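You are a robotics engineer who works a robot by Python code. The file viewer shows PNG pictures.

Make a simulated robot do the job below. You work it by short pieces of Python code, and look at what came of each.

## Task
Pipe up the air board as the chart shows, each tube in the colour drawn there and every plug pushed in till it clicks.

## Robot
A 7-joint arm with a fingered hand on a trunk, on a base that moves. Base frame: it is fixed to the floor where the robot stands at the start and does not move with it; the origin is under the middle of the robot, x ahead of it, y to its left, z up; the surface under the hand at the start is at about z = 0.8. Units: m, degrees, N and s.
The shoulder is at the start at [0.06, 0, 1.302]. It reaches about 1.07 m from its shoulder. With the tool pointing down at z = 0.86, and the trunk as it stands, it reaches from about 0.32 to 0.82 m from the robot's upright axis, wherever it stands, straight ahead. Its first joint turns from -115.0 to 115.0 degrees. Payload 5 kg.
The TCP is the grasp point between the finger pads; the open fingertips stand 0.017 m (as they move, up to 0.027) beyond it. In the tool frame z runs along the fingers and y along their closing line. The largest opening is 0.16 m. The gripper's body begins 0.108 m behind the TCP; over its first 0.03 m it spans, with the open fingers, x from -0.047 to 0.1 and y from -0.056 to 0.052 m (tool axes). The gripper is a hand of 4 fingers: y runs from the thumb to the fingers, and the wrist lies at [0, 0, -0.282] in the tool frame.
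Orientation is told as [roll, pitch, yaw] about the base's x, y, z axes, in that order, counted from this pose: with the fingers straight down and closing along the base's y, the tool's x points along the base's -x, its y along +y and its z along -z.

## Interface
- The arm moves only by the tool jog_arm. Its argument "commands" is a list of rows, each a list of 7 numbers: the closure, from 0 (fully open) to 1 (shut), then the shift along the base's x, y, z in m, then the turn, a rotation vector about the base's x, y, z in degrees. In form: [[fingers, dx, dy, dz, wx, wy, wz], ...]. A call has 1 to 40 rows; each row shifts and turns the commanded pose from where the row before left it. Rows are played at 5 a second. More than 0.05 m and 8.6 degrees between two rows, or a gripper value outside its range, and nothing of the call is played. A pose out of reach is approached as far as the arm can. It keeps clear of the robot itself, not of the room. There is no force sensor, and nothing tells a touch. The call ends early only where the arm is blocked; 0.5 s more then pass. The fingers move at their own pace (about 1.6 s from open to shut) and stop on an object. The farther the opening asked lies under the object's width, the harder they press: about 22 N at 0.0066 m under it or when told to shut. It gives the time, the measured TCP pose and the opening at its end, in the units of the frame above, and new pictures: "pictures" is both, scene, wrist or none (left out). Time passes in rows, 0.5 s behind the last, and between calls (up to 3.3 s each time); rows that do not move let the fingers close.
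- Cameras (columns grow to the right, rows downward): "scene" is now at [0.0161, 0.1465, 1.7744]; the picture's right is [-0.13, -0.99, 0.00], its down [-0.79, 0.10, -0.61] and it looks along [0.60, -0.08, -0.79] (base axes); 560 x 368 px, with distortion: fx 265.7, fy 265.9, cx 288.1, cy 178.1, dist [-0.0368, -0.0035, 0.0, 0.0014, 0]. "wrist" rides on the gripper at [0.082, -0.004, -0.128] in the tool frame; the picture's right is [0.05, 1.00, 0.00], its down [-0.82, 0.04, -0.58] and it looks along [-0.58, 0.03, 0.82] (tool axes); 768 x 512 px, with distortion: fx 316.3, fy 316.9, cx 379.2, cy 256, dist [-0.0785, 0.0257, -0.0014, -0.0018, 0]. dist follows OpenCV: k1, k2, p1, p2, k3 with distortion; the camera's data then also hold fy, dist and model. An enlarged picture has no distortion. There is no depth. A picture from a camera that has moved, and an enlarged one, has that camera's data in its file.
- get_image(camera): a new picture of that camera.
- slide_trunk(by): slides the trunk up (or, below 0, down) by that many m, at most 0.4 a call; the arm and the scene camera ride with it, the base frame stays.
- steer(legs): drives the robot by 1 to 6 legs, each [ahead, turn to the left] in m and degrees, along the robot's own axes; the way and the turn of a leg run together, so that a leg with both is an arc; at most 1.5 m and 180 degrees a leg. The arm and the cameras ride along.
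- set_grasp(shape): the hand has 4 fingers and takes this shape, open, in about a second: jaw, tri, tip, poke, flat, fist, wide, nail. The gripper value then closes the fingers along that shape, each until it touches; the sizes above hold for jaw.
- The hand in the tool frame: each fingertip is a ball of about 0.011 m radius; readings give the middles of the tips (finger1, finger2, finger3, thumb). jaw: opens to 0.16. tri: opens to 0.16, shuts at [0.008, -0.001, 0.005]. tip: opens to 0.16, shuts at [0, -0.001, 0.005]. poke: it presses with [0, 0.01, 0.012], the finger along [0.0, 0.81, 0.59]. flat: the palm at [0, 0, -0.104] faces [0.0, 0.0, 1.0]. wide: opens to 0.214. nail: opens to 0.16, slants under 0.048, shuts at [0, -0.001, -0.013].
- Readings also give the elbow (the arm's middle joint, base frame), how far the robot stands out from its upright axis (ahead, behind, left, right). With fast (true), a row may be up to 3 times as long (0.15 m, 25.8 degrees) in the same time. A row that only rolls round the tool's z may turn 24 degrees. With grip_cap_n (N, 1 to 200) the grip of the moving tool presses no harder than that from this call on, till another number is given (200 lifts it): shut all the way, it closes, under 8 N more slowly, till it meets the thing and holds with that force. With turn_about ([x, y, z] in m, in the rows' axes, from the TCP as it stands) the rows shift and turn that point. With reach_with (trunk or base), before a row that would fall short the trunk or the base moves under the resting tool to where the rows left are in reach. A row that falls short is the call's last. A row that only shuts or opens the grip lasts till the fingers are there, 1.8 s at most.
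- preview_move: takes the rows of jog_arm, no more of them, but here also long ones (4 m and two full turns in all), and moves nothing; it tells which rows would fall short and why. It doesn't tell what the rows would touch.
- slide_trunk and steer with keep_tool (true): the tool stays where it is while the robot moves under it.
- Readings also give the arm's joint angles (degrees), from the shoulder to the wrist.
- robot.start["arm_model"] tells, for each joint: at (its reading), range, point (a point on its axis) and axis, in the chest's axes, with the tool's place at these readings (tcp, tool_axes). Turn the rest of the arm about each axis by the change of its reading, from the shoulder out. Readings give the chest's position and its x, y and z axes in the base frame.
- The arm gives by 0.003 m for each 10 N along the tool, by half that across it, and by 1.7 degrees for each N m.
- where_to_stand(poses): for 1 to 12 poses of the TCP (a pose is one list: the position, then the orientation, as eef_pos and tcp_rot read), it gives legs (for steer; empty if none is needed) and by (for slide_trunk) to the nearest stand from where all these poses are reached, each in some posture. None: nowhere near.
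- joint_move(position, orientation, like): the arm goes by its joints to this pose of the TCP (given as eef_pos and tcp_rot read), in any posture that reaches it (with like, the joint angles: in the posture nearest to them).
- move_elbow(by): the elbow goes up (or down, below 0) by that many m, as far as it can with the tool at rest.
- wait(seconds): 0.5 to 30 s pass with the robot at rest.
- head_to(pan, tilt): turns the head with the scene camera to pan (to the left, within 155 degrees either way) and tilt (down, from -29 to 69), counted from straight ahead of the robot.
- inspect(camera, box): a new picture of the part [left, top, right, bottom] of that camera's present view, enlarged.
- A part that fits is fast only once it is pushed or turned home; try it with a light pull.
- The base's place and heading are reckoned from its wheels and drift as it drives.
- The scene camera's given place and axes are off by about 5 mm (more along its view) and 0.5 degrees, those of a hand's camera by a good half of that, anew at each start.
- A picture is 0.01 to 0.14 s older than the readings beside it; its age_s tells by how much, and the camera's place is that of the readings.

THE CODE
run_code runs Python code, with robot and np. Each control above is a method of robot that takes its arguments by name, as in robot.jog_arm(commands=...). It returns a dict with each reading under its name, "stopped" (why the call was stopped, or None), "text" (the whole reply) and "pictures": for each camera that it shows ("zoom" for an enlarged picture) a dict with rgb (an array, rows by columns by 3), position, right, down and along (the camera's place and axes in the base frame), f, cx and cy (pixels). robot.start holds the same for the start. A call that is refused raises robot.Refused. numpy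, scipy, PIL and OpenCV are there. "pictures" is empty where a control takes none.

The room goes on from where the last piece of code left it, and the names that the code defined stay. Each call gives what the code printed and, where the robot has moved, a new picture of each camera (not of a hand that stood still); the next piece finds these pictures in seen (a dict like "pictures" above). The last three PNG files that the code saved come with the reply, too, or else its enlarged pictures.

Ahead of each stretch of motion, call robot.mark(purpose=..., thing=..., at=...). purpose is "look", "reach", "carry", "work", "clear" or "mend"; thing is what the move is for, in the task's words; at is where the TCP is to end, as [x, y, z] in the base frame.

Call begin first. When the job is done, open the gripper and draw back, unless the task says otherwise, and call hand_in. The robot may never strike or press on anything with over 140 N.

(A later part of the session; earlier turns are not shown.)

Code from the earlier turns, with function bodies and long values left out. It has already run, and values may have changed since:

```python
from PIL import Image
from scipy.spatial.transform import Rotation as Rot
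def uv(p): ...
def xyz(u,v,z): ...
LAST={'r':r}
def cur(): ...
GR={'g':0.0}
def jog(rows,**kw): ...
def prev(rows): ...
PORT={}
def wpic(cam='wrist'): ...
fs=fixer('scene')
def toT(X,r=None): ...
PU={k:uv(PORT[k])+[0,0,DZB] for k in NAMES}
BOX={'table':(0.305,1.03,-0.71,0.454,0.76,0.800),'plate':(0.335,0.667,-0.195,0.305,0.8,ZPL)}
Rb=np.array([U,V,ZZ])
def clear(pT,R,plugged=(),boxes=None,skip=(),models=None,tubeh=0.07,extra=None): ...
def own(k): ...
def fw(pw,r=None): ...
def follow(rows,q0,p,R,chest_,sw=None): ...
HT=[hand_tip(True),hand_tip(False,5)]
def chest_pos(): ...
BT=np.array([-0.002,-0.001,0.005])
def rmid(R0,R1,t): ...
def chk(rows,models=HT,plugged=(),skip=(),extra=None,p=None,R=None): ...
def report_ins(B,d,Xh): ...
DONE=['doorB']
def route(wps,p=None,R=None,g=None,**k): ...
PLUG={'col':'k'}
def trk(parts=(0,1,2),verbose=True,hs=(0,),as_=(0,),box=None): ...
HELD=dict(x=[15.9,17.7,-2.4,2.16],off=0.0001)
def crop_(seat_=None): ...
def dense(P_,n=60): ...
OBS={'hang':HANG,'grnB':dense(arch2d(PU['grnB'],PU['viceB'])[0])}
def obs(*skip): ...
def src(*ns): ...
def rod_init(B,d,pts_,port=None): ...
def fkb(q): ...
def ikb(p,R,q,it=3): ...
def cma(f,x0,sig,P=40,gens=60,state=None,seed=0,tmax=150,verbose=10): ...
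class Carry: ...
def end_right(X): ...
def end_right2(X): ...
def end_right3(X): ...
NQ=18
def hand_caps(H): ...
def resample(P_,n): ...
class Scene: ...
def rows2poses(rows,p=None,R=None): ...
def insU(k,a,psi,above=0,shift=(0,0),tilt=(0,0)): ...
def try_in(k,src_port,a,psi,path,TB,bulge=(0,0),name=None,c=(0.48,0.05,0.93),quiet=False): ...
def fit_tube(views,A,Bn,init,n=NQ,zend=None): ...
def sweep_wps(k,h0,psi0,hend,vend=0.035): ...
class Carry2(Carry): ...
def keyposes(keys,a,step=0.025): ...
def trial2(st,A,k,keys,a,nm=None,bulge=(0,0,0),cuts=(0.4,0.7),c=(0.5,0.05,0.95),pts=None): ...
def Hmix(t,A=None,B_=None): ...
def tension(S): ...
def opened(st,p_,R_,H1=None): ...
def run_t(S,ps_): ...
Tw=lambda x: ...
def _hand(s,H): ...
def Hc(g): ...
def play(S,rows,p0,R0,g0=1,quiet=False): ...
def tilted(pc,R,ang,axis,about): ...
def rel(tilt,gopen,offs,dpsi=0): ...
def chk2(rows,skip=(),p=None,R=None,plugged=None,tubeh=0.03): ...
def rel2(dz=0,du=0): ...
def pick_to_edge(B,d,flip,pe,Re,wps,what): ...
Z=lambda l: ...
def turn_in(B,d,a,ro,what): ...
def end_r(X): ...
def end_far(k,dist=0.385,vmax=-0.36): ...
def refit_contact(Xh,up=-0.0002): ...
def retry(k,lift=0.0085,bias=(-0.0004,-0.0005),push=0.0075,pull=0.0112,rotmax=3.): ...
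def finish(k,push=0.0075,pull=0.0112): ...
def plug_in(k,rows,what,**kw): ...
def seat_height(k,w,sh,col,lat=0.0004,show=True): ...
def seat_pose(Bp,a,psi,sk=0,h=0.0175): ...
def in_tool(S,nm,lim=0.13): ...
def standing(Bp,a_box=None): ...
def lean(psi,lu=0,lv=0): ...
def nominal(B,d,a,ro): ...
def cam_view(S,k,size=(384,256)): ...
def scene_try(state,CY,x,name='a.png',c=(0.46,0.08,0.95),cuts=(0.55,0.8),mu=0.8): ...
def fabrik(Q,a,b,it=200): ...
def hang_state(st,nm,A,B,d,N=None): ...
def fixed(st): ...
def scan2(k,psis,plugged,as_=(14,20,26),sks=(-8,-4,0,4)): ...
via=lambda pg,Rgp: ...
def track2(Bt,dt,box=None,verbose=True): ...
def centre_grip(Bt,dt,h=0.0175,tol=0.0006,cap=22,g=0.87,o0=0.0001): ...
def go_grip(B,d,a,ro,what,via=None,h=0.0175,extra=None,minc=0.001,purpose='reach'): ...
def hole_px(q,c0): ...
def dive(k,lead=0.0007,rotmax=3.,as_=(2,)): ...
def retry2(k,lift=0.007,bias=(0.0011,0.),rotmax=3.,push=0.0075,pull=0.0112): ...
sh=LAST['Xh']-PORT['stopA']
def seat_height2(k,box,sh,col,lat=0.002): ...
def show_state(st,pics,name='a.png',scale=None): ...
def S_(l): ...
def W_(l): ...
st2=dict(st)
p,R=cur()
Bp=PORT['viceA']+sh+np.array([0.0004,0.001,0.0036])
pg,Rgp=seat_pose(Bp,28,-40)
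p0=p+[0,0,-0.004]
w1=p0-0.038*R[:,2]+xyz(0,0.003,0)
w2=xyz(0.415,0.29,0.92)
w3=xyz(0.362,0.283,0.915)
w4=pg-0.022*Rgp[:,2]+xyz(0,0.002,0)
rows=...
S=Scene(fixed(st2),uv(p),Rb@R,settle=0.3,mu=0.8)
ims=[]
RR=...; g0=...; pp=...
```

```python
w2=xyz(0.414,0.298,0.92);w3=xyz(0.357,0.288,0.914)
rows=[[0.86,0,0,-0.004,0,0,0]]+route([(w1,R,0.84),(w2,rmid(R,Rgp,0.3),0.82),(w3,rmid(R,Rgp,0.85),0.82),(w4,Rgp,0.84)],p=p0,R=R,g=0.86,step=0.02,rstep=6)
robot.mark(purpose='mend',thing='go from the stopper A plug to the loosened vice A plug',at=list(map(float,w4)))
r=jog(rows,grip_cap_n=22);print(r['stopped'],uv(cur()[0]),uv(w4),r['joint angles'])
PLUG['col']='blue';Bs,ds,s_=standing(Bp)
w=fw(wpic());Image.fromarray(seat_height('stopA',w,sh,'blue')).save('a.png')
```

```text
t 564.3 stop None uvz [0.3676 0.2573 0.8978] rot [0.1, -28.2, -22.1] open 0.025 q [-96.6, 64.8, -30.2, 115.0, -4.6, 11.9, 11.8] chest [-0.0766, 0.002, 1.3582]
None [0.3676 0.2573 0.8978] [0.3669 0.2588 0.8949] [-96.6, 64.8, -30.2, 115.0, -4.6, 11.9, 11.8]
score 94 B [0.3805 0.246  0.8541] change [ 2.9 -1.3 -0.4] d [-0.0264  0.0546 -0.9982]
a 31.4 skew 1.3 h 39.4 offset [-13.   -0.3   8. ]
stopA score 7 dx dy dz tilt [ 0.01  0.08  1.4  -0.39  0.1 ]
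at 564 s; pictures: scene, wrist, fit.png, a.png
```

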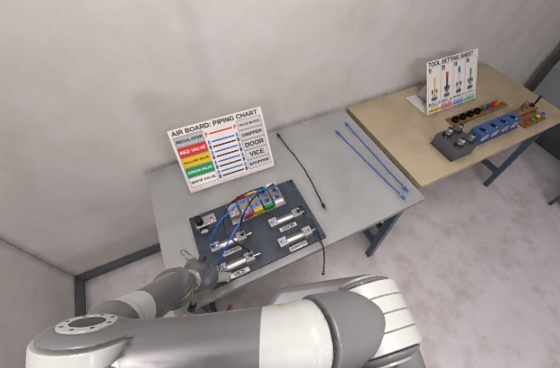

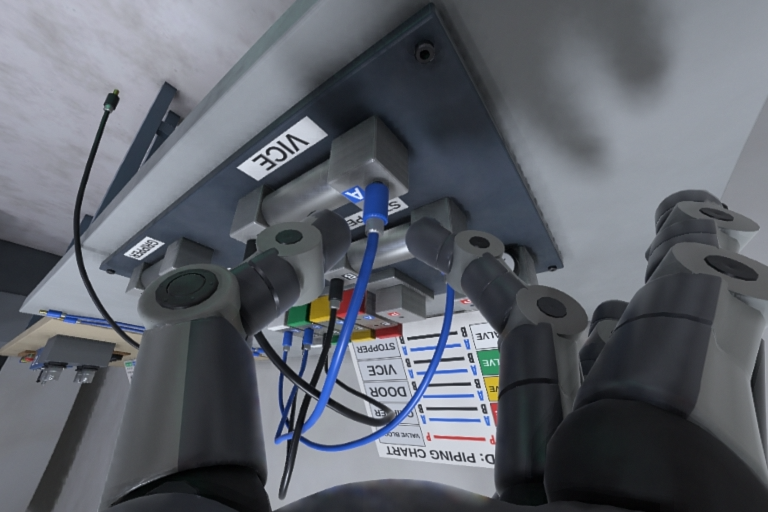

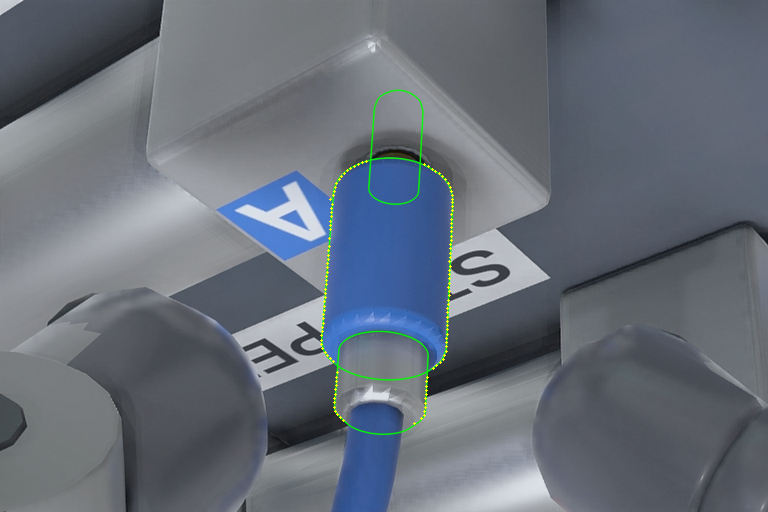

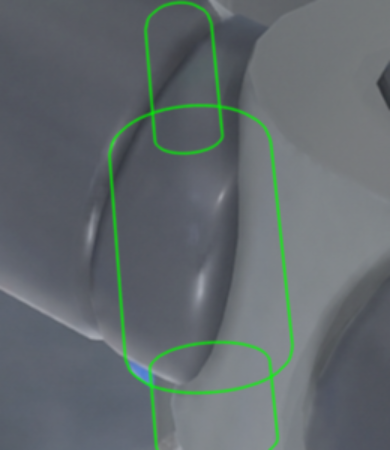

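```python
def repress(k,Bs,ds,a,psi,what,pull=0.0105,push=0.0075):
    p,R=cur();pg,Rgp=seat_pose(Bs,a,psi);robot.mark(purpose='mend',thing='grip the loosened plug: '+what,at=list(map(float,pg)))
    rows=route([(pg,Rgp,0.86)],step=0.012,rstep=5)+[[0.86,0,0,0,0,0,0]];r=jog(rows,grip_cap_n=12)
    Bt,dt,B,d,q,s,off=track2(toT(Bs),cur()[1].T@ds)
    if s<70: print('poor fit');return False
    hh=(Bt-BT)@dt;o_=Bt-hh*dt-BT;n=np.cross([0,1,0],dt);print('h %.1f off %.2f y %.2f'%(hh*1e3,o_@n*1e3,o_[1]*1e3))
    p,R=cur();pn=B-0.0175*d-R@(BT+[0,0.0005,0]+0.0001*n);e=pn-p;print('corr',(e*1e3).round(1))
    pre=[[0.87,*map(float,e),0,0,0],[0.87,0,0,0,0,0,0]] if np.linalg.norm(e)>0.0009 else []
    if pre: hh=0.0175;of=0.0001
    else: of=o_@n
    jog(pre+[[1,0,0,0,0,0,0]],grip_cap_n=22)
    HELD.clear();HELD.update(x=[hh*1e3-1.2,np.degrees(np.arctan2(dt[0],dt[2])),np.degrees(np.arcsin(dt[1]))-1.5,2.0],off=of+0.0003);trk(parts=(1,2),hs=(0,0.8))
    Xh=np.r_[(B+d*(B[2]-PORT[k][2]))[:2],PORT[k][2]];LAST['Xh']=Xh;report_ins(HELD['B'],HELD['d'],Xh);ims=[crop_(Xh)]
    robot.mark(purpose='work',thing='push the plug into its port till it clicks, and try it with a light pull',at=list(map(float,Xh-cur()[1]@HELD['Bt'])))
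    def step(rows,**kw):
        r=robot.jog_arm(commands=[list(map(float,x)) for x in rows],grip_cap_n=22);LAST['r']=r;GR['g']=1;print('open %.4f z %.4f'%(r['opening'],r['eef_pos'][2]),end=' ')
        trk(parts=(1,2),**kw);report_ins(HELD['B'],HELD['d'],Xh);ims.append(crop_(Xh));Image.fromarray(np.hstack(ims)).save('fit.png');return (HELD['B']-Xh)[2],cur()[0][2]
    dz=-push-(HELD['B']-Xh)[2];g1,z1=step([[1,0,0,dz/3,0,0,0]]*3,hs=(0,-1))
    if g1>0.0013: print('not home');return False
    g2,z2=step([[1,0,0,pull/3,0,0,0]]*3,hs=(0,1));print('pull: plug moved %.2f mm, hand rose %.2f mm'%((g2-g1)*1e3,(z2-z1)*1e3));return g2-g1<0.0009 and z2-z1<0.003
print(repress('viceA',Bs,ds,28,-40,'vice A'))
Image.fromarray(HELD['q']['rgb']).save('a.png')
```

```text
t 565.5 stop None uvz [0.3766 0.2484 0.8737] rot [-0.1, -27.7, -22.0] open 0.0231 q [-93.8, 67.8, -29.0, 112.7, -4.3, 10.1, 11.7] chest [-0.0768, 0.0022, 1.3582]
no pin seen
no pin seen
t 565.5 sc 91 a 30.9 skew 1.5 h 16.64 off -0.61 y -0.69 open 0.0231
h 16.6 off -0.61 y -0.69
corr [ 0.2 -1.4  0.8]
t 566.9 stop None uvz [0.3768 0.2488 0.8734] rot [-0.1, -27.7, -22.0] open 0.0112 q [-93.9, 67.7, -29.1, 113.0, -4.3, 9.9, 11.8] chest [-0.0766, 0.0021, 1.3582]
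t 566.9 sc 11 n [13, 7] h 16.93 a 54.2 skew 1.5 y 2.09
tip-hole fwd -13.31 left 3.47 up -7.52 | tilt pin fwd -26.5 left 1.3 | gap 4.03
open 0.0114 z 0.8690 t 567.8 sc 35 n [43, 11] h 15.51 a 30.0 skew -0.4 y 0.93
tip-hole fwd -0.75 left 1.50 up -13.76 | tilt pin fwd -2.1 left -0.3 | gap -0.87
open 0.0100 z 0.8709 t 568.9 sc 36 n [42, 19] h 17.19 a 28.7 skew -0.4 y 0.88
tip-hole fwd 0.75 left 1.41 up -13.58 | tilt pin fwd -1.1 left -0.4 | gap -0.68
pull: plug moved 0.19 mm, hand rose 1.90 mm
True
at 569 s; pictures: scene, wrist, fit.png, a.png
```

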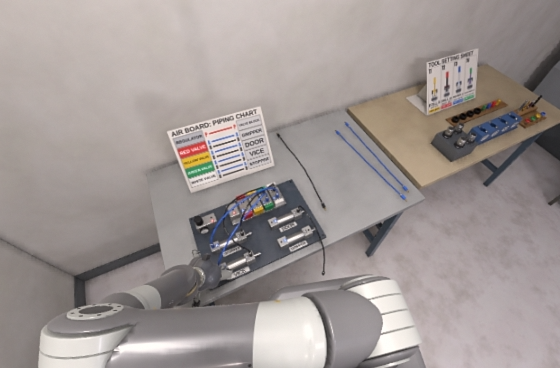

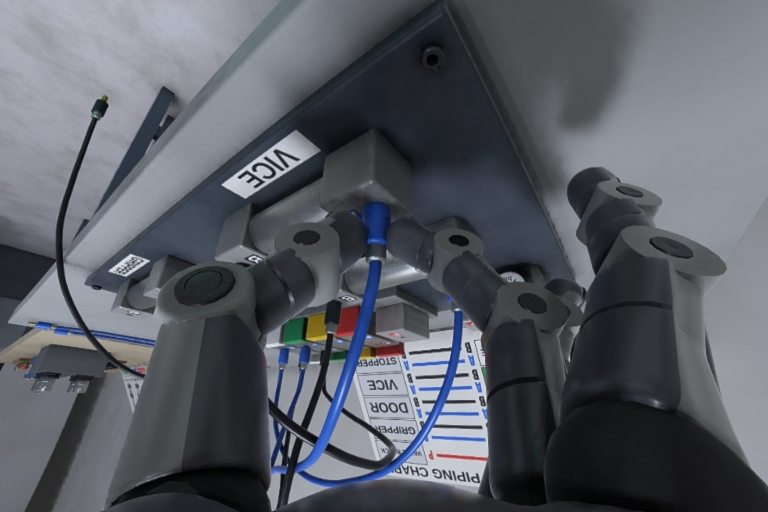

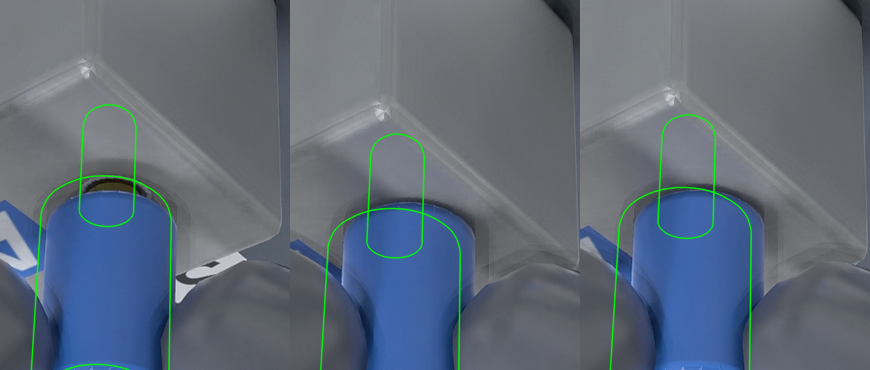

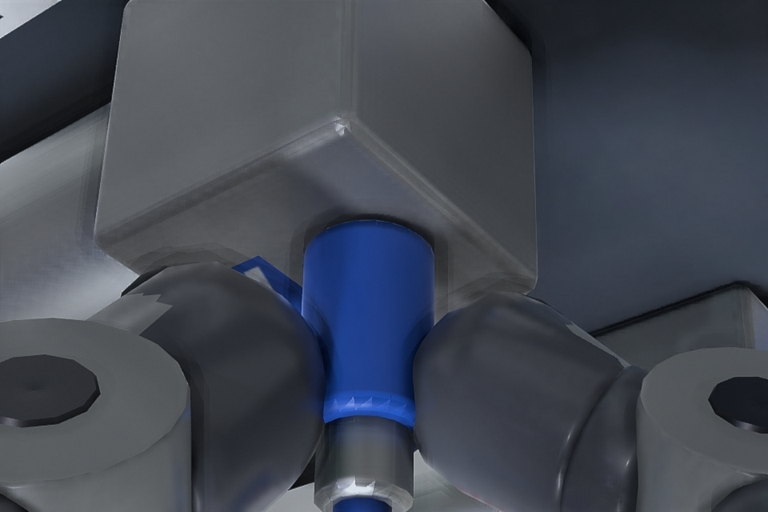

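```python
w=fw(wpic());zw=fw(robot.inspect(camera='wrist',box=[220,300,520,500])['pictures']['zoom']);zs=fs(robot.inspect(camera='scene',box=[180,170,320,262])['pictures']['zoom'])
S=Scene(fixed(st2),uv(cur()[0]),Rb@cur()[1],settle=1.0,mu=0.8)
show_state(st2,[zs,zw])
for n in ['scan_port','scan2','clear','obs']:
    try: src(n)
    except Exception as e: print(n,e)
```

```text
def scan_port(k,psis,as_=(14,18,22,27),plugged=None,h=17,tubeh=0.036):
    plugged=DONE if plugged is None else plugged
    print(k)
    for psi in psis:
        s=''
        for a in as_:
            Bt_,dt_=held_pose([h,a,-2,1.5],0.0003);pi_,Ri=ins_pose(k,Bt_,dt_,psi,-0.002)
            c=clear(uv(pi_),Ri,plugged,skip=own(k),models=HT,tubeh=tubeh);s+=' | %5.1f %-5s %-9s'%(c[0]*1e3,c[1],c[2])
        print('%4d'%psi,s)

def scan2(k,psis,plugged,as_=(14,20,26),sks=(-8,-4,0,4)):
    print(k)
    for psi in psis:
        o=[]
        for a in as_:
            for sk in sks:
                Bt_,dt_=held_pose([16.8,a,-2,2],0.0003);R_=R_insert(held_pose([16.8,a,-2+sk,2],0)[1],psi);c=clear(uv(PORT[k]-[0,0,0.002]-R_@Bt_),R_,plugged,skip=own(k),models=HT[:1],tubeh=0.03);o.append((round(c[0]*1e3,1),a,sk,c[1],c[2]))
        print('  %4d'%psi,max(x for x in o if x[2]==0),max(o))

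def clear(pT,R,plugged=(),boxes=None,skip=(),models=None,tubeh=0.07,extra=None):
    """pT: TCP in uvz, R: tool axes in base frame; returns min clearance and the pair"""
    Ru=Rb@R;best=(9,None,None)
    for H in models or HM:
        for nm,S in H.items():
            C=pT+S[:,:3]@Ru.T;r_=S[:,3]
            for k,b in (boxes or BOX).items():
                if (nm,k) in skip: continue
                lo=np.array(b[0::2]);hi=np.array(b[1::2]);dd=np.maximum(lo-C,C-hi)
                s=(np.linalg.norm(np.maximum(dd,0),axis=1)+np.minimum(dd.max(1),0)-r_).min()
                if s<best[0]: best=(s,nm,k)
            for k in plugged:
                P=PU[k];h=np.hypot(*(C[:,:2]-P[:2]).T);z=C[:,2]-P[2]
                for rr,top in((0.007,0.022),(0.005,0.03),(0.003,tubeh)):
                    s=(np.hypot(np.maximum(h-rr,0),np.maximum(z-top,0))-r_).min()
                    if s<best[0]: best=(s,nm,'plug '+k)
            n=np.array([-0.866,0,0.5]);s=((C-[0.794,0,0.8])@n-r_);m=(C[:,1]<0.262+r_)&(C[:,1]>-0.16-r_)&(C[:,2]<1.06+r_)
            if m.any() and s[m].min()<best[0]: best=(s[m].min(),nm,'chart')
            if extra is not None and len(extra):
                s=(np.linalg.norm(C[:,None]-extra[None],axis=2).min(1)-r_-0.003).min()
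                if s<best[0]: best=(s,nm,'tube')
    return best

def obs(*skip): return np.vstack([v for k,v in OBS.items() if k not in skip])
at 569 s; pictures: a.png
```

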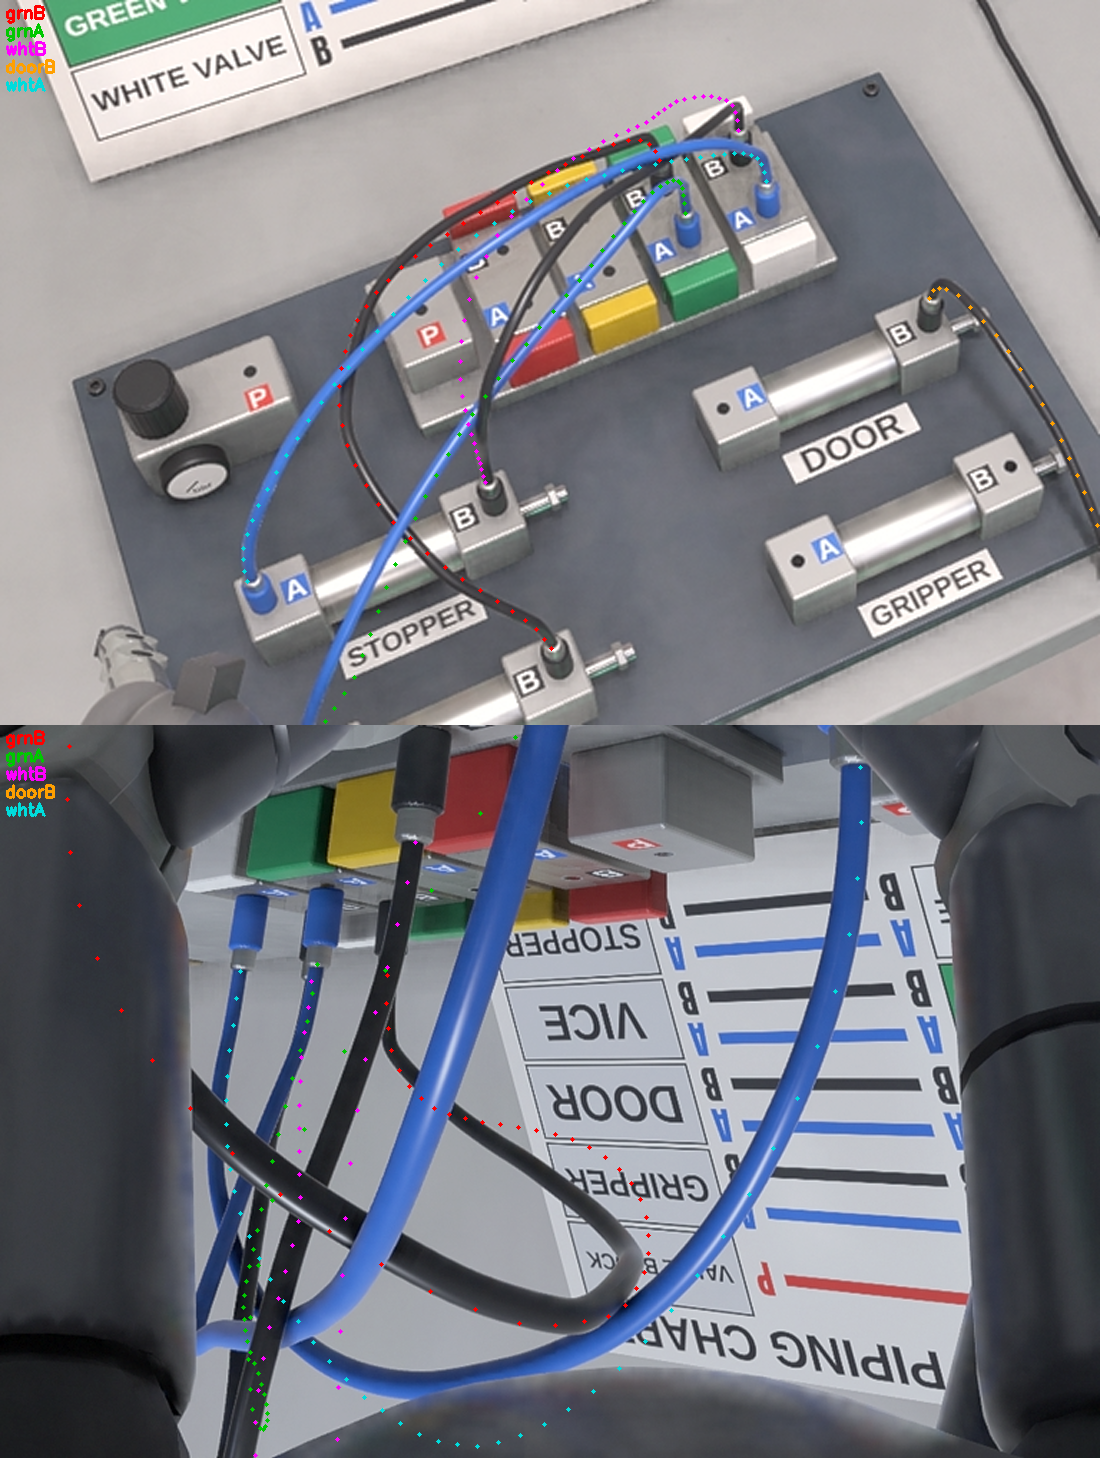

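```python
pk={'whtA':([(768,175),(762,155),(735,146),(700,146),(650,157),(590,183),(520,225),(450,275),(380,340),(320,405),(275,470),(250,530),(250,575)],[(240,975),(228,1060),(217,1150),(220,1220),(240,1280),(310,1350),(360,1375),(420,1385),(500,1372),(600,1345),(680,1280),(750,1185),(810,1060),(845,940),(856,800)]),
'grnA':([(686,205),(680,183),(662,187),(625,230),(570,295),(510,368),(450,447),(400,530),(350,620),(315,700)],[(315,975),(298,1060),(268,1140),(235,1230),(205,1310),(225,1333),(300,1328),(350,1280),(400,1190),(450,1050),(495,910),(540,750)]),
'whtB':([(738,130),(737,108),(715,120),(690,140),(640,178),(590,215),(545,268),(510,325),(490,385),(482,440),(487,480)],[(412,850),(392,950),(360,1060),(322,1170),(285,1280),(262,1370),(240,1450),(262,1210),(247,1300),(235,1400)]),
'grnB':([(657,160),(645,138),(610,146),(560,162),(510,185),(450,220),(400,262),(365,315),(347,380),(347,440),(375,495),(420,552),(470,590),(530,620),(552,645)],[(388,980),(392,1050),(410,1080),(470,1125),(540,1175),(600,1220),(632,1265),(615,1305),(560,1317),(480,1303),(400,1268),(300,1205),(230,1140),(200,1105)])}
st3=dict(st2)
for nm,(a,b) in pk.items():
    A,Bn,P_=st2[nm];Q=fit_tube([(zs,S_(a)),(zw,W_(b))],A,Bn,P_);st3[nm]=(A,Bn,Q);print(nm,'top',Q[Q[:,2].argmax()].round(3));OBS[nm]=dense(Q,80)[4:-4]
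show_state(st3,[zs,zw])
p,R=cur();S=Scene(fixed(st3),uv(p),Rb@R,settle=0.002);a=S.draw(c=(0.50,0.08,0.95));S.rest(1.0);b=S.draw(c=(0.50,0.08,0.95));Image.fromarray(np.vstack([a,b])).save('b.png')
print(st3['grnB'][2].round(3))
```

```text
fit cost 4.6
whtA top [0.529 0.058 1.007]
fit cost 8.3
grnA top [0.474 0.071 1.007]
fit cost 17.5
whtB top [0.48  0.071 1.035]
fit cost 15.1
grnB top [0.488 0.174 0.979]
[[ 0.607 -0.029  0.891]
 [ 0.606 -0.022  0.916]
 [ 0.601 -0.005  0.933]
 [ 0.596  0.018  0.943]
 [ 0.591  0.042  0.949]
 [ 0.584  0.066  0.955]
 [ 0.576  0.09   0.961]
 [ 0.565  0.112  0.966]
 [ 0.55   0.132  0.971]
 [ 0.532  0.15   0.975]
 [ 0.511  0.164  0.978]
 [ 0.488  0.174  0.979]
 [ 0.463  0.178  0.977]
 [ 0.438  0.175  0.971]
 [ 0.416  0.167  0.96 ]
 [ 0.4    0.155  0.945]
 [ 0.388  0.141  0.927]
 [ 0.381  0.13   0.906]
 [ 0.377  0.124  0.881]]
at 569 s; pictures: a.png, b.png
```

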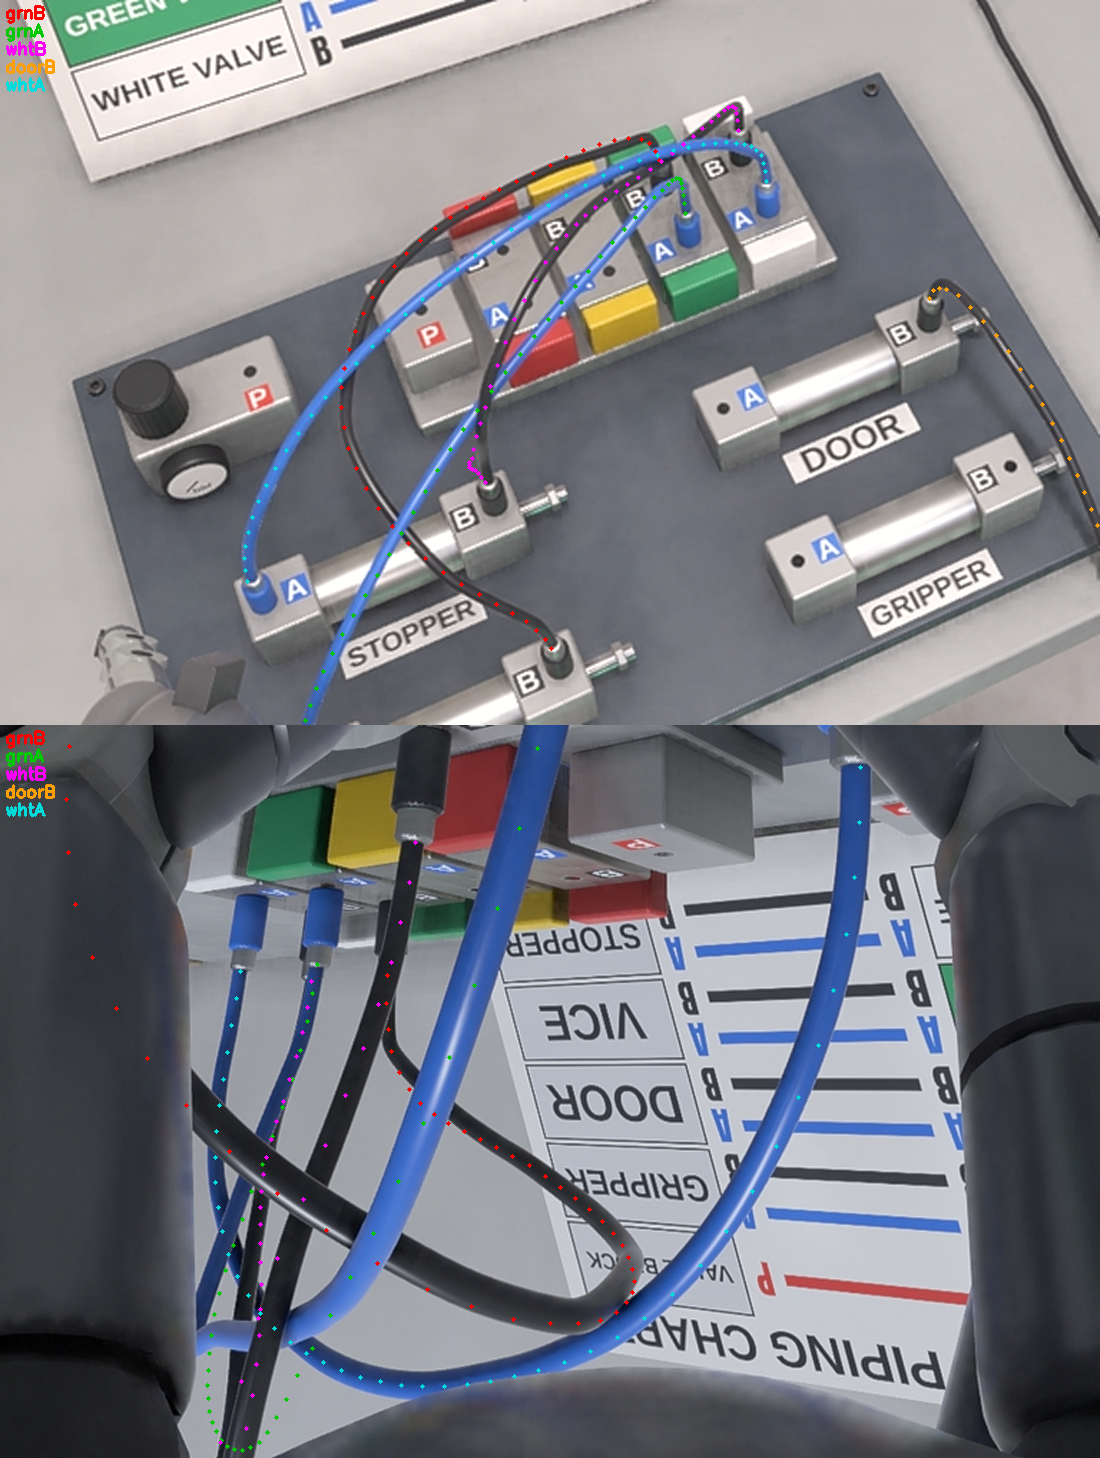

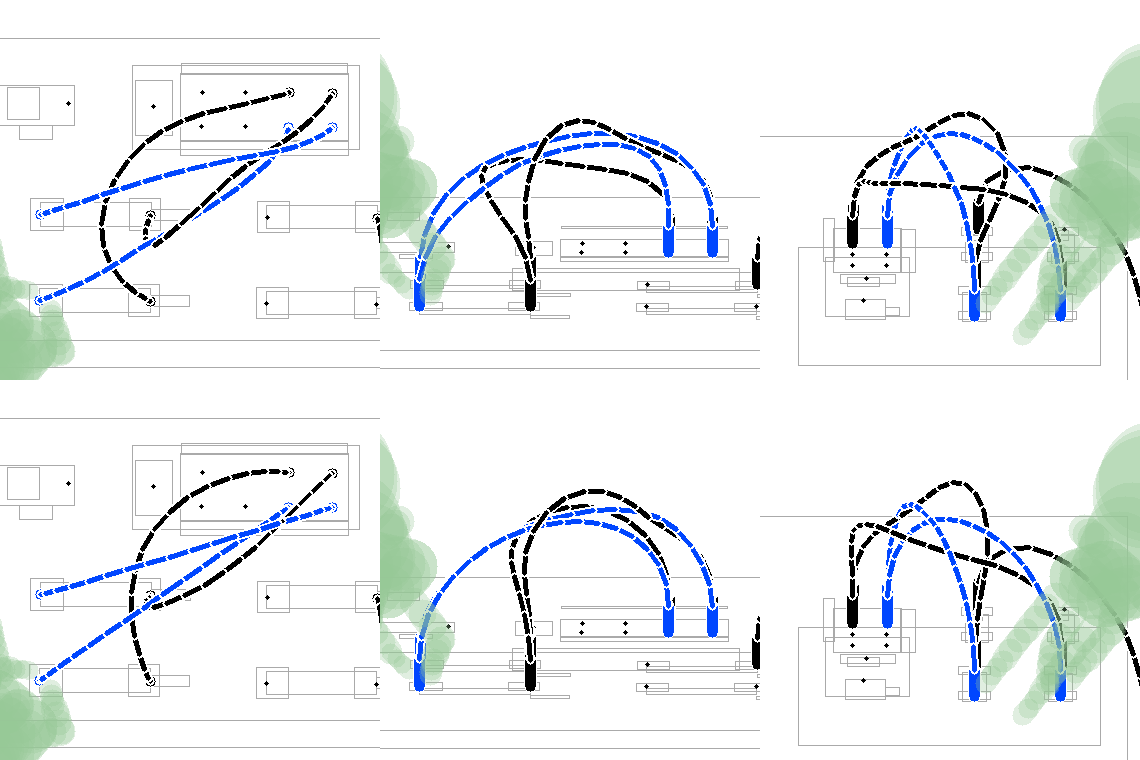

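```python
def scan3(k,psis,as_,plugged=None,skip=(),h=0.0175):
    plugged=[x for x in (DONE if plugged is None else plugged) if x!=k];ex={n:v for n,v in OBS.items() if n not in skip}
    for psi in psis:
        s=''
        for a in as_:
            pg,Rgp=seat_pose(PORT[k],a,psi,h=h);c=clear(uv(pg)-[0,0,0.002],Rgp,plugged,skip=own(k),models=HT,tubeh=0.032)
            t=min((clear(uv(pg),Rgp,(),boxes={'x':(9,10,9,10,9,10)},models=HT,extra=v[np.linalg.norm(v-PU[k],axis=1)>0.06])[0],n) for n,v in ex.items())
            s+=' | %5.1f %-5s %-9s %4.0f %-4s'%(c[0]*1e3,c[1],str(c[2])[:9],t[0]*1e3,t[1][:4])
        print('%4d'%psi,s)
print(list(OBS))
scan3('grnA',range(-170,181,15),(20,30,40,50))
```

```text
['hang', 'grnB', 'grnA', 'whtB', 'whtA']
-170  |   1.4 f2    plug whtA  -10 grnB |   2.3 f1    bcap       -11 grnB |  -3.0 f1    bcap        -5 whtB |  -3.8 f1    bcap         1 whtB
-155  |  -5.0 f1    bcap        -3 whtB |  -6.0 f1    bcap        -8 grnB | -10.3 f1    bcap        -4 grnB | -11.5 f1    bcap         8 grnB
-140  |   2.0 f2    plug grnB    7 whtA |  -1.0 f2    plug grnB   -2 grnB |  -3.5 f2    plug grnB  -15 grnB |  -3.5 f2    plug grnB   -1 grnB
-125  |  -3.4 f2    plug grnB   -2 whtA |  -4.9 f2    plug grnB   -0 grnB |  -8.7 f2    plug grnB   -6 grnB | -10.2 f2    plug grnB  -10 grnB
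-110  |  -8.1 f2    plug grnB  -10 whtA |  -9.7 f2    plug grnB   -6 grnB | -10.2 f2    plug grnB  -21 grnB | -10.2 f2    plug grnB  -16 grnB
 -95  |  -8.2 f2    plug grnB  -15 whtA |  -6.9 f2    plug grnB  -19 whtA |  -6.0 f2    plug grnB  -12 whtA |  -6.1 f2    plug grnB  -26 grnB
 -80  |  -1.6 f2    plug grnB  -28 whtA |  -0.9 f2    plug grnB  -26 whtA |  -4.8 f1    bcap       -25 whtA |  -8.9 f1    bcap       -21 grnB
 -65  |  -7.0 f1    bcap       -26 whtB | -11.8 f1    bcap       -34 whtA | -11.1 f1    bcap       -44 whtA | -15.6 f1    bcap       -38 whtA
 -50  |  -6.3 f1    bcap       -22 grnA |  -9.2 f1    valves     -43 whtB | -12.3 f1    valves     -39 whtB | -13.6 f1    bcap       -40 whtB
 -35  |  -4.0 f1    valves     -25 whtA |  -9.2 f1    valves     -27 whtB | -13.8 f1    valves     -34 grnA | -17.9 f1    valves     -17 grnA
 -20  |  -4.0 f1    valves     -27 grnA |  -9.2 f1    valves     -23 whtB | -13.8 f1    valves     -31 grnA | -17.9 f1    valves     -12 grnA
  -5  |  -3.0 f1    fcap       -16 grnA |  -8.2 f1    fcap       -15 grnA | -12.7 f1    fcap       -14 grnA | -13.1 f1    valves       4 grnA
  10  |  -1.2 thumb plug whtA  -13 whtA |  -2.0 thumb plug whtA  -11 whtB |  -1.8 thumb plug whtA   -4 grnA |  -3.2 f1    fcap         7 whtA
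  25  |  -3.5 thumb plug whtA  -11 whtB |  -3.8 thumb plug whtA   -9 whtA |  -7.1 thumb plug whtA   -5 whtA |  -9.2 thumb plug whtA    1 whtA
  40  |   4.9 thumb plug whtA  -11 whtA |   0.5 thumb plug whtA   -5 grnA |  -2.7 thumb plug whtA  -10 hang |  -7.0 thumb plug whtA   -7 hang
  55  |   6.0 f1    doorA      -14 whtB |   0.8 f1    doorA       -8 whtB |  -3.8 f1    doorA       -2 whtB |  -6.2 f1    doorA        5 whtB
  70  |   1.2 thumb plug grnB   -3 whtB |   0.8 f1    doorA      -10 whtB |  -3.8 f1    doorA      -14 whtB |  -7.9 f1    doorA       -7 whtB
  85  |  -4.7 thumb plug grnB    0 whtA |  -4.1 thumb plug grnB    1 whtB |  -3.4 thumb plug grnB   -2 whtB |  -2.9 f1    doorbar     -4 whtB
 100  | -10.1 thumb plug grnB   -3 grnB |  -9.6 thumb plug grnB    2 grnB |  -8.4 thumb plug grnB    8 grnB |  -7.8 thumb plug grnB    9 whtB
 115  |  -7.4 thumb plug grnB  -10 grnB |  -9.7 thumb plug grnB   -5 grnB | -11.6 thumb plug grnB   -0 grnB | -11.8 thumb plug grnB    4 hang
 130  |  -0.6 thumb plug grnB   -6 grnB |  -3.5 thumb plug grnB   -7 grnB |  -7.7 thumb plug grnB   -3 grnB | -11.8 thumb plug grnB   -1 whtA
 145  |   0.4 f2    plug whtA   -8 whtA |  -2.8 f2    plug whtA  -10 whtA |  -3.5 f2    plug whtA   -6 whtA |  -6.2 f2    plug whtA    1 whtA
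 160  |  -3.5 f2    plug whtA  -10 whtA |  -5.4 f2    plug whtA   -5 whtA |  -7.3 f2    plug whtA    0 whtB |  -7.3 f2    plug whtA    1 whtB
 175  |  -1.6 f2    plug whtA   -9 grnB |  -0.9 f2    plug whtA   -7 whtB |  -0.3 f2    plug whtA   -8 whtB |  -0.6 f2    plug whtA   -8 whtB
at 569 s; pictures: none, as the robot has not moved
```

```python
def pose_k(k,a,psi,h,ro):
    pg,Rgp=seat_pose(PORT[k],a,psi,h=h);c=PORT[k]+[0,0,h];f=Rgp[:,2]*[1,1,0];f/=np.linalg.norm(f);Q=Rot.from_rotvec(f*np.radians(ro)).as_matrix();return c+Q@(pg-c),Q@Rgp
def tubeclear(pg,Rgp,k,skip=(),models=HT):
    return min((clear(uv(pg),Rgp,(),boxes={'x':(9,10,9,10,9,10)},models=models,extra=v[np.linalg.norm(v-PU[k],axis=1)>0.06])[0],n) for n,v in OBS.items() if n not in skip)
o=[];pl=[x for x in DONE if x!='grnA']
for h in(0.0175,0.021,0.026):
  for psi in(-15,-8,0,8,15,22):
    for a in(38,44,50,55):
      for ro in(0,5,10):
        pg,Rgp=pose_k('grnA',a,psi,h,ro);c=clear(uv(pg)-[0,0,0.002],Rgp,pl,skip=own('grnA'),models=HT,tubeh=0.032);t=tubeclear(pg,Rgp,'grnA');o.append((round(min(c[0],t[0]+0.008)*1e3,1),h,psi,a,ro,round(c[0]*1e3,1),c[1],c[2],round(t[0]*1e3),t[1]))
for h in(0.0175,0.021,0.026):
    for x in sorted([y for y in o if y[1]==h],reverse=True)[:7]: print(x)
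print(BOX)
```

```text
(np.float64(1.5), 0.0175, -8, 44, 10, np.float64(1.5), 'f1', 'valves', -6, 'grnA')
(np.float64(0.2), 0.0175, 0, 50, 10, np.float64(0.2), 'f1', 'fcap', 5, 'grnA')
(np.float64(-0.7), 0.0175, 0, 44, 10, np.float64(-0.7), 'thumb', 'plug whtA', -4, 'grnA')
(np.float64(-0.8), 0.0175, -8, 50, 10, np.float64(-0.8), 'f1', 'valves', -1, 'grnB')
(np.float64(-0.8), 0.0175, -15, 50, 10, np.float64(-0.8), 'f1', 'valves', -5, 'grnB')
(np.float64(-1.0), 0.0175, -15, 44, 10, np.float64(1.5), 'f1', 'valves', -9, 'grnA')
(np.float64(-1.7), 0.0175, 0, 55, 10, np.float64(-1.7), 'f1', 'valves', 13, 'grnB')
(np.float64(2.7), 0.021, -8, 50, 10, np.float64(2.7), 'f1', 'valves', -3, 'grnB')
(np.float64(2.6), 0.021, -15, 50, 10, np.float64(2.7), 'f1', 'valves', -5, 'grnB')
(np.float64(1.6), 0.021, 0, 55, 10, np.float64(1.6), 'f1', 'valves', 10, 'grnB')
(np.float64(1.0), 0.021, -8, 55, 10, np.float64(1.0), 'f1', 'valves', 0, 'grnB')
(np.float64(1.0), 0.021, -15, 55, 10, np.float64(1.0), 'f1', 'valves', -3, 'grnB')
(np.float64(0.8), 0.021, 0, 50, 10, np.float64(0.8), 'thumb', 'plug whtA', 3, 'grnA')
(np.float64(0.8), 0.021, -8, 44, 10, np.float64(4.8), 'thumb', 'plug whtA', -7, 'grnA')
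(np.float64(6.0), 0.026, -8, 55, 10, np.float64(6.0), 'f1', 'valves', -1, 'grnB')
(np.float64(3.1), 0.026, 0, 55, 10, np.float64(3.1), 'thumb', 'plug whtA', 6, 'grnB')
(np.float64(2.8), 0.026, -8, 50, 10, np.float64(6.6), 'thumb', 'plug whtA', -5, 'grnB')
(np.float64(2.5), 0.026, 0, 50, 10, np.float64(2.5), 'thumb', 'plug whtA', -2, 'grnA')
(np.float64(2.0), 0.026, 0, 44, 5, np.float64(2.4), 'f1', 'fcap', -6, 'grnA')
(np.float64(0.7), 0.026, -15, 55, 10, np.float64(6.0), 'f1', 'valves', -7, 'grnB')
(np.float64(0.5), 0.026, 8, 50, 5, np.float64(0.5), 'thumb', 'plug whtA', 4, 'whtA')
{'table': (0.305, 1.03, -0.71, 0.447, 0.765, 0.8), 'plate': (0.335, 0.667, -0.191, 0.309, 0.8, 0.812), 'stopA': (np.float64(0.4559870446867938), np.float64(0.4909870446867938), np.float64(0.22018648417218195), np.float64(0.2556864841721819), 0.8, 0.85), 'stopB': (np.float64(0.4559870446867938), np.float64(0.4909870446867938), np.float64(0.11301823768769632), np.float64(0.1475182376876963), 0.8, 0.85), 'stopbar': (np.float64(0.4604870446867938), np.float64(0.4864870446867938), np.float64(0.12339469623699587), np.float64(0.24484344529882204), 0.8, 0.845), 'stoprod': (np.float64(0.4674870446867938), np.float64(0.4794870446867938), np.float64(0.08039469623699587), np.float64(0.12339469623699587), 0.825, 0.838), 'viceA': (np.float64(0.36139237676043445), np.float64(0.3963923767604345), np.float64(0.22106261112440642), np.float64(0.25656261112440637), 0.8, 0.85), 'viceB': (np.float64(0.36139237676043445), np.float64(0.3963923767604345), np.float64(0.11390494466377704), np.float64(0.14840494466377702), 0.8, 0.85), 'vicebar': (np.float64(0.36589237676043446), np.float64(0.3918923767604345), np.float64(0.12432443520113096), np.float64(0.24568403722157275), 0.8, 0.845), 'vicerod': (np.float64(0.37289237676043446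), np.float64(0.3848923767604345), np.float64(0.08132443520113096), np.float64(0.12432443520113096), 0.825, 0.838), 'doorA': (np.float64(0.45343487441165137), np.float64(0.4884348744116514), np.float64(-0.029196387038344058), np.float64(0.006303612961655947), 0.8, 0.85), 'doorB': (np.float64(0.45343487441165137), np.float64(0.4884348744116514), np.float64(-0.13639526804911856), np.float64(-0.10189526804911855), 0.8, 0.85), 'doorbar': (np.float64(0.45793487441165137), np.float64(0.4839348744116514), np.float64(-0.12563909128002715), np.float64(-0.004081040003710243), 0.8, 0.845), 'doorrod': (np.float64(0.4649348744116514), np.float64(0.4769348744116514), np.float64(-0.16863909128002713), np.float64(-0.12563909128002715), 0.825, 0.838), 'gripA': (np.float64(0.35878116024707296), np.float64(0.393781160247073), np.float64(-0.028240837288804235), np.float64(0.007259162711195763), 0.8, 0.85), 'gripB': (np.float64(0.35878116024707296), np.float64(0.393781160247073), np.float64(-0.13540504198920278), np.float64(-0.10090504198920279), 0.8, 0.85), 'gripbar': (np.float64(0.36328116024707297), np.float64(0.389281160247073), np.float64(-0.12466329223070358), np.float64(-0.0031201943258684977), 0.8, 0.845), 'griprod': (np.float64(0.37028116024707297), np.float64(0.382281160247073), np.float64(-0.1676632922307036), np.float64(-0.12466329223070358), 0.825, 0.838), 'valves': (0.554, 0.629, -0.094, 0.091, 0.8, 0.86), 'fcap': (0.539, 0.555, -0.094, 0.091, 0.8, 0.859), 'bcap': (0.628, 0.64, -0.093, 0.09, 0.8, 0.872), 'Pblk': (0.561, 0.621, 0.1, 0.14, 0.8, 0.86), 'rail': (0.545, 0.638, -0.106, 0.14400000000000002, 0.8, 0.824), 'reg': (0.571, 0.615, np.float64(0.2075301727426125), np.float64(0.2925301727426125), 0.8, 0.86), 'knob': (0.578, 0.613, 0.246, 0.281, 0.8, 0.895), 'gauge': (0.556, 0.572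, 0.232, 0.268, 0.82, 0.858)}
at 569 s; pictures: none, as the robot has not moved
```

```python
FROZEN={'grnA','grnB','whtA','whtB'}
if not hasattr(Scene,'_init0'): Scene._init0=Scene.__init__
def _init(s,tubes,p,R,Bt=None,dt=None,mu=0.5,H=None,settle=0.6):
    Scene._init0(s,tubes,p,R,Bt,dt,mu,H,0)
    for nm in tubes:
        if nm in FROZEN:
            a0=s.m.joint(nm+'j0').qposadr[0];n=4*(NQ+1);s.m.qpos_spring[a0:a0+n]=s.d.qpos[a0:a0+n];b0=s.m.body(nm+'0').id;s.m.body_gravcomp[b0:b0+NQ+1]=1
    s.rest(settle)
Scene.__init__=_init
ST=fixed(st3)
def movie(state,rows,cuts,c=(0.46,0.05,0.95),p=None,R=None,g0=None,name='a.png',mu=0.8):
    if p is None: p,R=cur()
    g0=GR['g'] if g0 is None else g0
    S=Scene(state,uv(p),Rb@R,settle=0.1,mu=mu,H=Hc(g0));ims=[];pp,RR=p,R;a=0
    for b in list(cuts)+[len(rows)]:
        play(S,rows[a:b],pp,RR,g0);g0=rows[b-1][0];pu_,Ru_=rows2poses(rows[a:b],pp,RR)[-1];pp,RR=Rb.T@pu_,Rb.T@Ru_;ims.append(S.draw(c=c));a=b
    Image.fromarray(np.vstack(ims)).save(name);return S
p,R=cur();p0=p+[0,0,-0.003]
pg,Rgp=pose_k('grnA',52,-5,0.023,10);print(uv(pg),clear(uv(pg)-[0,0,0.002],Rgp,pl,skip=own('grnA'),models=HT,tubeh=0.032),tubeclear(pg,Rgp,'grnA'))
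w1=p0-0.03*R[:,2]+xyz(-0.012,0.008,0);w2=xyz(0.305,0.20,0.925);w3=xyz(0.305,0.05,0.93);w4=xyz(0.37,-0.022,0.925);w5=xyz(0.47,-0.028,0.91);w6=pg+xyz(-0.032,0.002,0.012)
rows=[[0.86,0,0,-0.003,0,0,0]]+route([(w1,R,0.84),(w2,rmid(R,Rgp,0.3),0.84),(w3,rmid(R,Rgp,0.75),0.86),(w4,Rgp,0.86),(w5,Rgp,0.86),(w6,Rgp,0.86)],p=p0,R=R,g=0.86,step=0.035,rstep=7)
prev(rows);chk(rows,plugged=DONE,extra=obs());chk2(rows) if False else None
S=movie(ST,rows,(7,13));print([x[:7].round(0) if hasattr(x,'round') else x for x in follow(rows,LAST['r']['joint angles'],p,R,chest_pos())[::4]])
```

```text
[ 0.5643 -0.0276  0.8855] (np.float64(0.003990637873628586), 'f1', 'valves') (np.float64(0.0015178009645262025), 'grnB')
18 rows: would fall short: row 7, 8, 9, 10, 11, 12, 13 (row 7: the arm would meet the robot's body; short by 0.016 m and 2.0 degrees; another posture of the arm reaches the last pose; with reach_with the robot looks for a place from which the rows are in reach)
fingertips at the last pose, as now bent (base frame): [[0.475, 0.231, 0.891], [0.514, 0.154, 0.9], [0.509, 0.24, 0.941], [0.519, 0.125, 0.896]]
-2 0 19 26 25 19 21 34 37 37 39 33 15 18 18 12 5 8 ('thumb', 'plug viceA')
 tension 0.0 0.0 0.0 0.0 0.0 0.0 0.0
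 tension 0.0 0.0 0.0 0.0 0.0 0.0
 tension 0.0 0.0 0.0 0.0 0.0
[array([-93.,  68., -29., 112.,  -4.,  10.,  12.]), array([-112.,   65.,  -36.,  133.,    6.,   -7.,   17.]), array([-109.,   81.,  -27.,  147.,   38.,  -58.,   18.]), array([-97., 112., -36., 144.,  49., -96.,  39.]), array([-88., 116., -53., 127.,  31., -83.,  40.])]
at 569 s; pictures: scene, wrist, a.png
```

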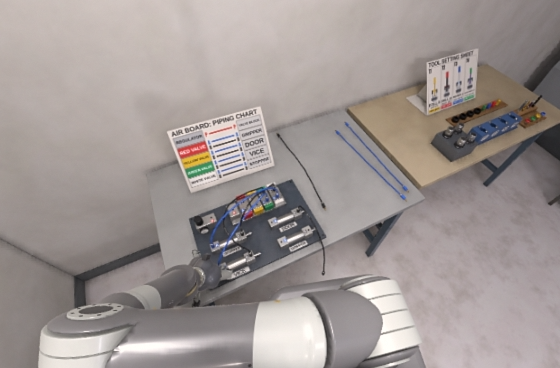

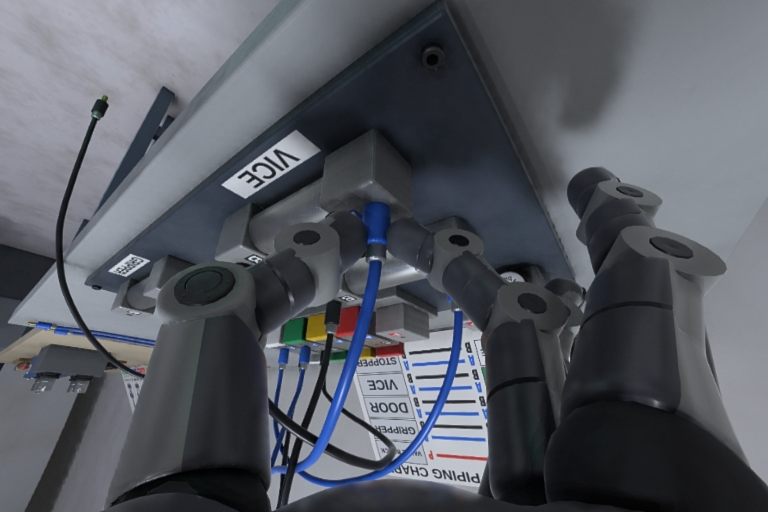

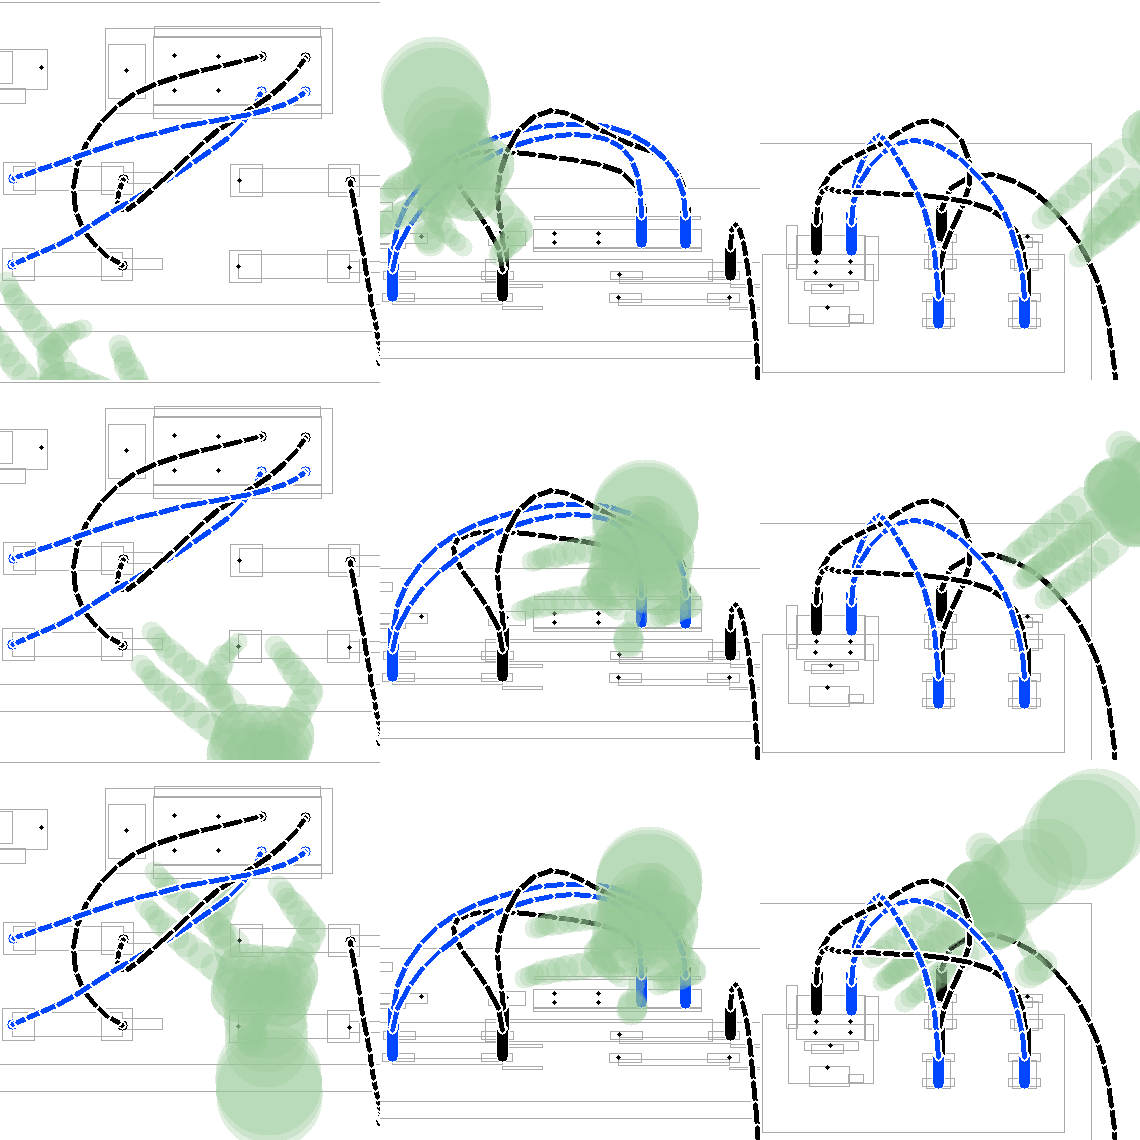

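```python
Ra=lambda a,psi,ro=0: pose_k('grnA',a,psi,0.023,ro)[1]
for (a3,ps3,a4,ps4,a5) in((20,-30,27,-18,44),(15,-25,22,-15,42),(24,-40,30,-25,45)):
    w2=xyz(0.312,0.20,0.925);w3=xyz(0.315,0.05,0.93);w4=xyz(0.38,-0.022,0.925);w5=xyz(0.47,-0.028,0.91)
    rows=[[0.86,0,0,-0.003,0,0,0]]+route([(w1,R,0.84),(w2,Ra(24,-38),0.84),(w3,Ra(a3,ps3,3),0.86),(w4,Ra(a4,ps4,7),0.86),(w5,Ra(a5,-7,10),0.86),(w6,Rgp,0.86)],p=p0,R=R,g=0.86,step=0.035,rstep=7)
    prev(rows);chk(rows,plugged=DONE,extra=obs());print([x[:7].round(0).tolist() for x in follow(rows,LAST['r']['joint angles'],p,R,chest_pos())[::4]])
```

```text
18 rows: every row is in reach
fingertips at the last pose, as now bent (base frame): [[0.475, 0.231, 0.891], [0.514, 0.154, 0.9], [0.509, 0.24, 0.941], [0.519, 0.125, 0.896]]
-2 0 18 21 15 -4 3 -6 -2 9 13 9 19 17 11 9 4 8 ('f3', 'tube')
[[-93.0, 68.0, -29.0, 112.0, -4.0, 10.0, 12.0], [-96.0, 57.0, -29.0, 129.0, -4.0, 2.0, 12.0], [-80.0, 57.0, -32.0, 145.0, -8.0, -30.0, 10.0], [-62.0, 70.0, -41.0, 142.0, -6.0, -65.0, 1.0], [-55.0, 83.0, -36.0, 127.0, 20.0, -84.0, -6.0]]
18 rows: every row is in reach
fingertips at the last pose, as now bent (base frame): [[0.475, 0.231, 0.891], [0.514, 0.154, 0.899], [0.509, 0.24, 0.94], [0.519, 0.125, 0.895]]
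-2 0 18 22 14 -5 2 -3 -1 6 20 14 20 16 11 8 3 8 ('f3', 'tube')
[[-93.0, 68.0, -29.0, 112.0, -4.0, 10.0, 12.0], [-96.0, 57.0, -29.0, 130.0, -4.0, 1.0, 12.0], [-71.0, 54.0, -29.0, 145.0, -17.0, -30.0, 5.0], [-54.0, 64.0, -38.0, 140.0, -17.0, -59.0, -6.0], [-49.0, 78.0, -32.0, 127.0, 18.0, -82.0, -15.0]]
18 rows: every row is in reach
fingertips at the last pose, as now bent (base frame): [[0.475, 0.231, 0.891], [0.514, 0.154, 0.9], [0.509, 0.24, 0.941], [0.519, 0.125, 0.896]]
-2 1 18 22 13 -8 -2 -3 2 0 4 17 21 15 11 11 4 8 ('f3', 'tube')
[[-93.0, 68.0, -29.0, 112.0, -4.0, 10.0, 12.0], [-96.0, 56.0, -29.0, 130.0, -4.0, 1.0, 12.0], [-84.0, 59.0, -32.0, 145.0, -2.0, -26.0, 14.0], [-68.0, 74.0, -41.0, 142.0, 2.0, -65.0, 8.0], [-61.0, 87.0, -40.0, 127.0, 22.0, -84.0, 1.0]]
at 569 s; pictures: scene, wrist
```

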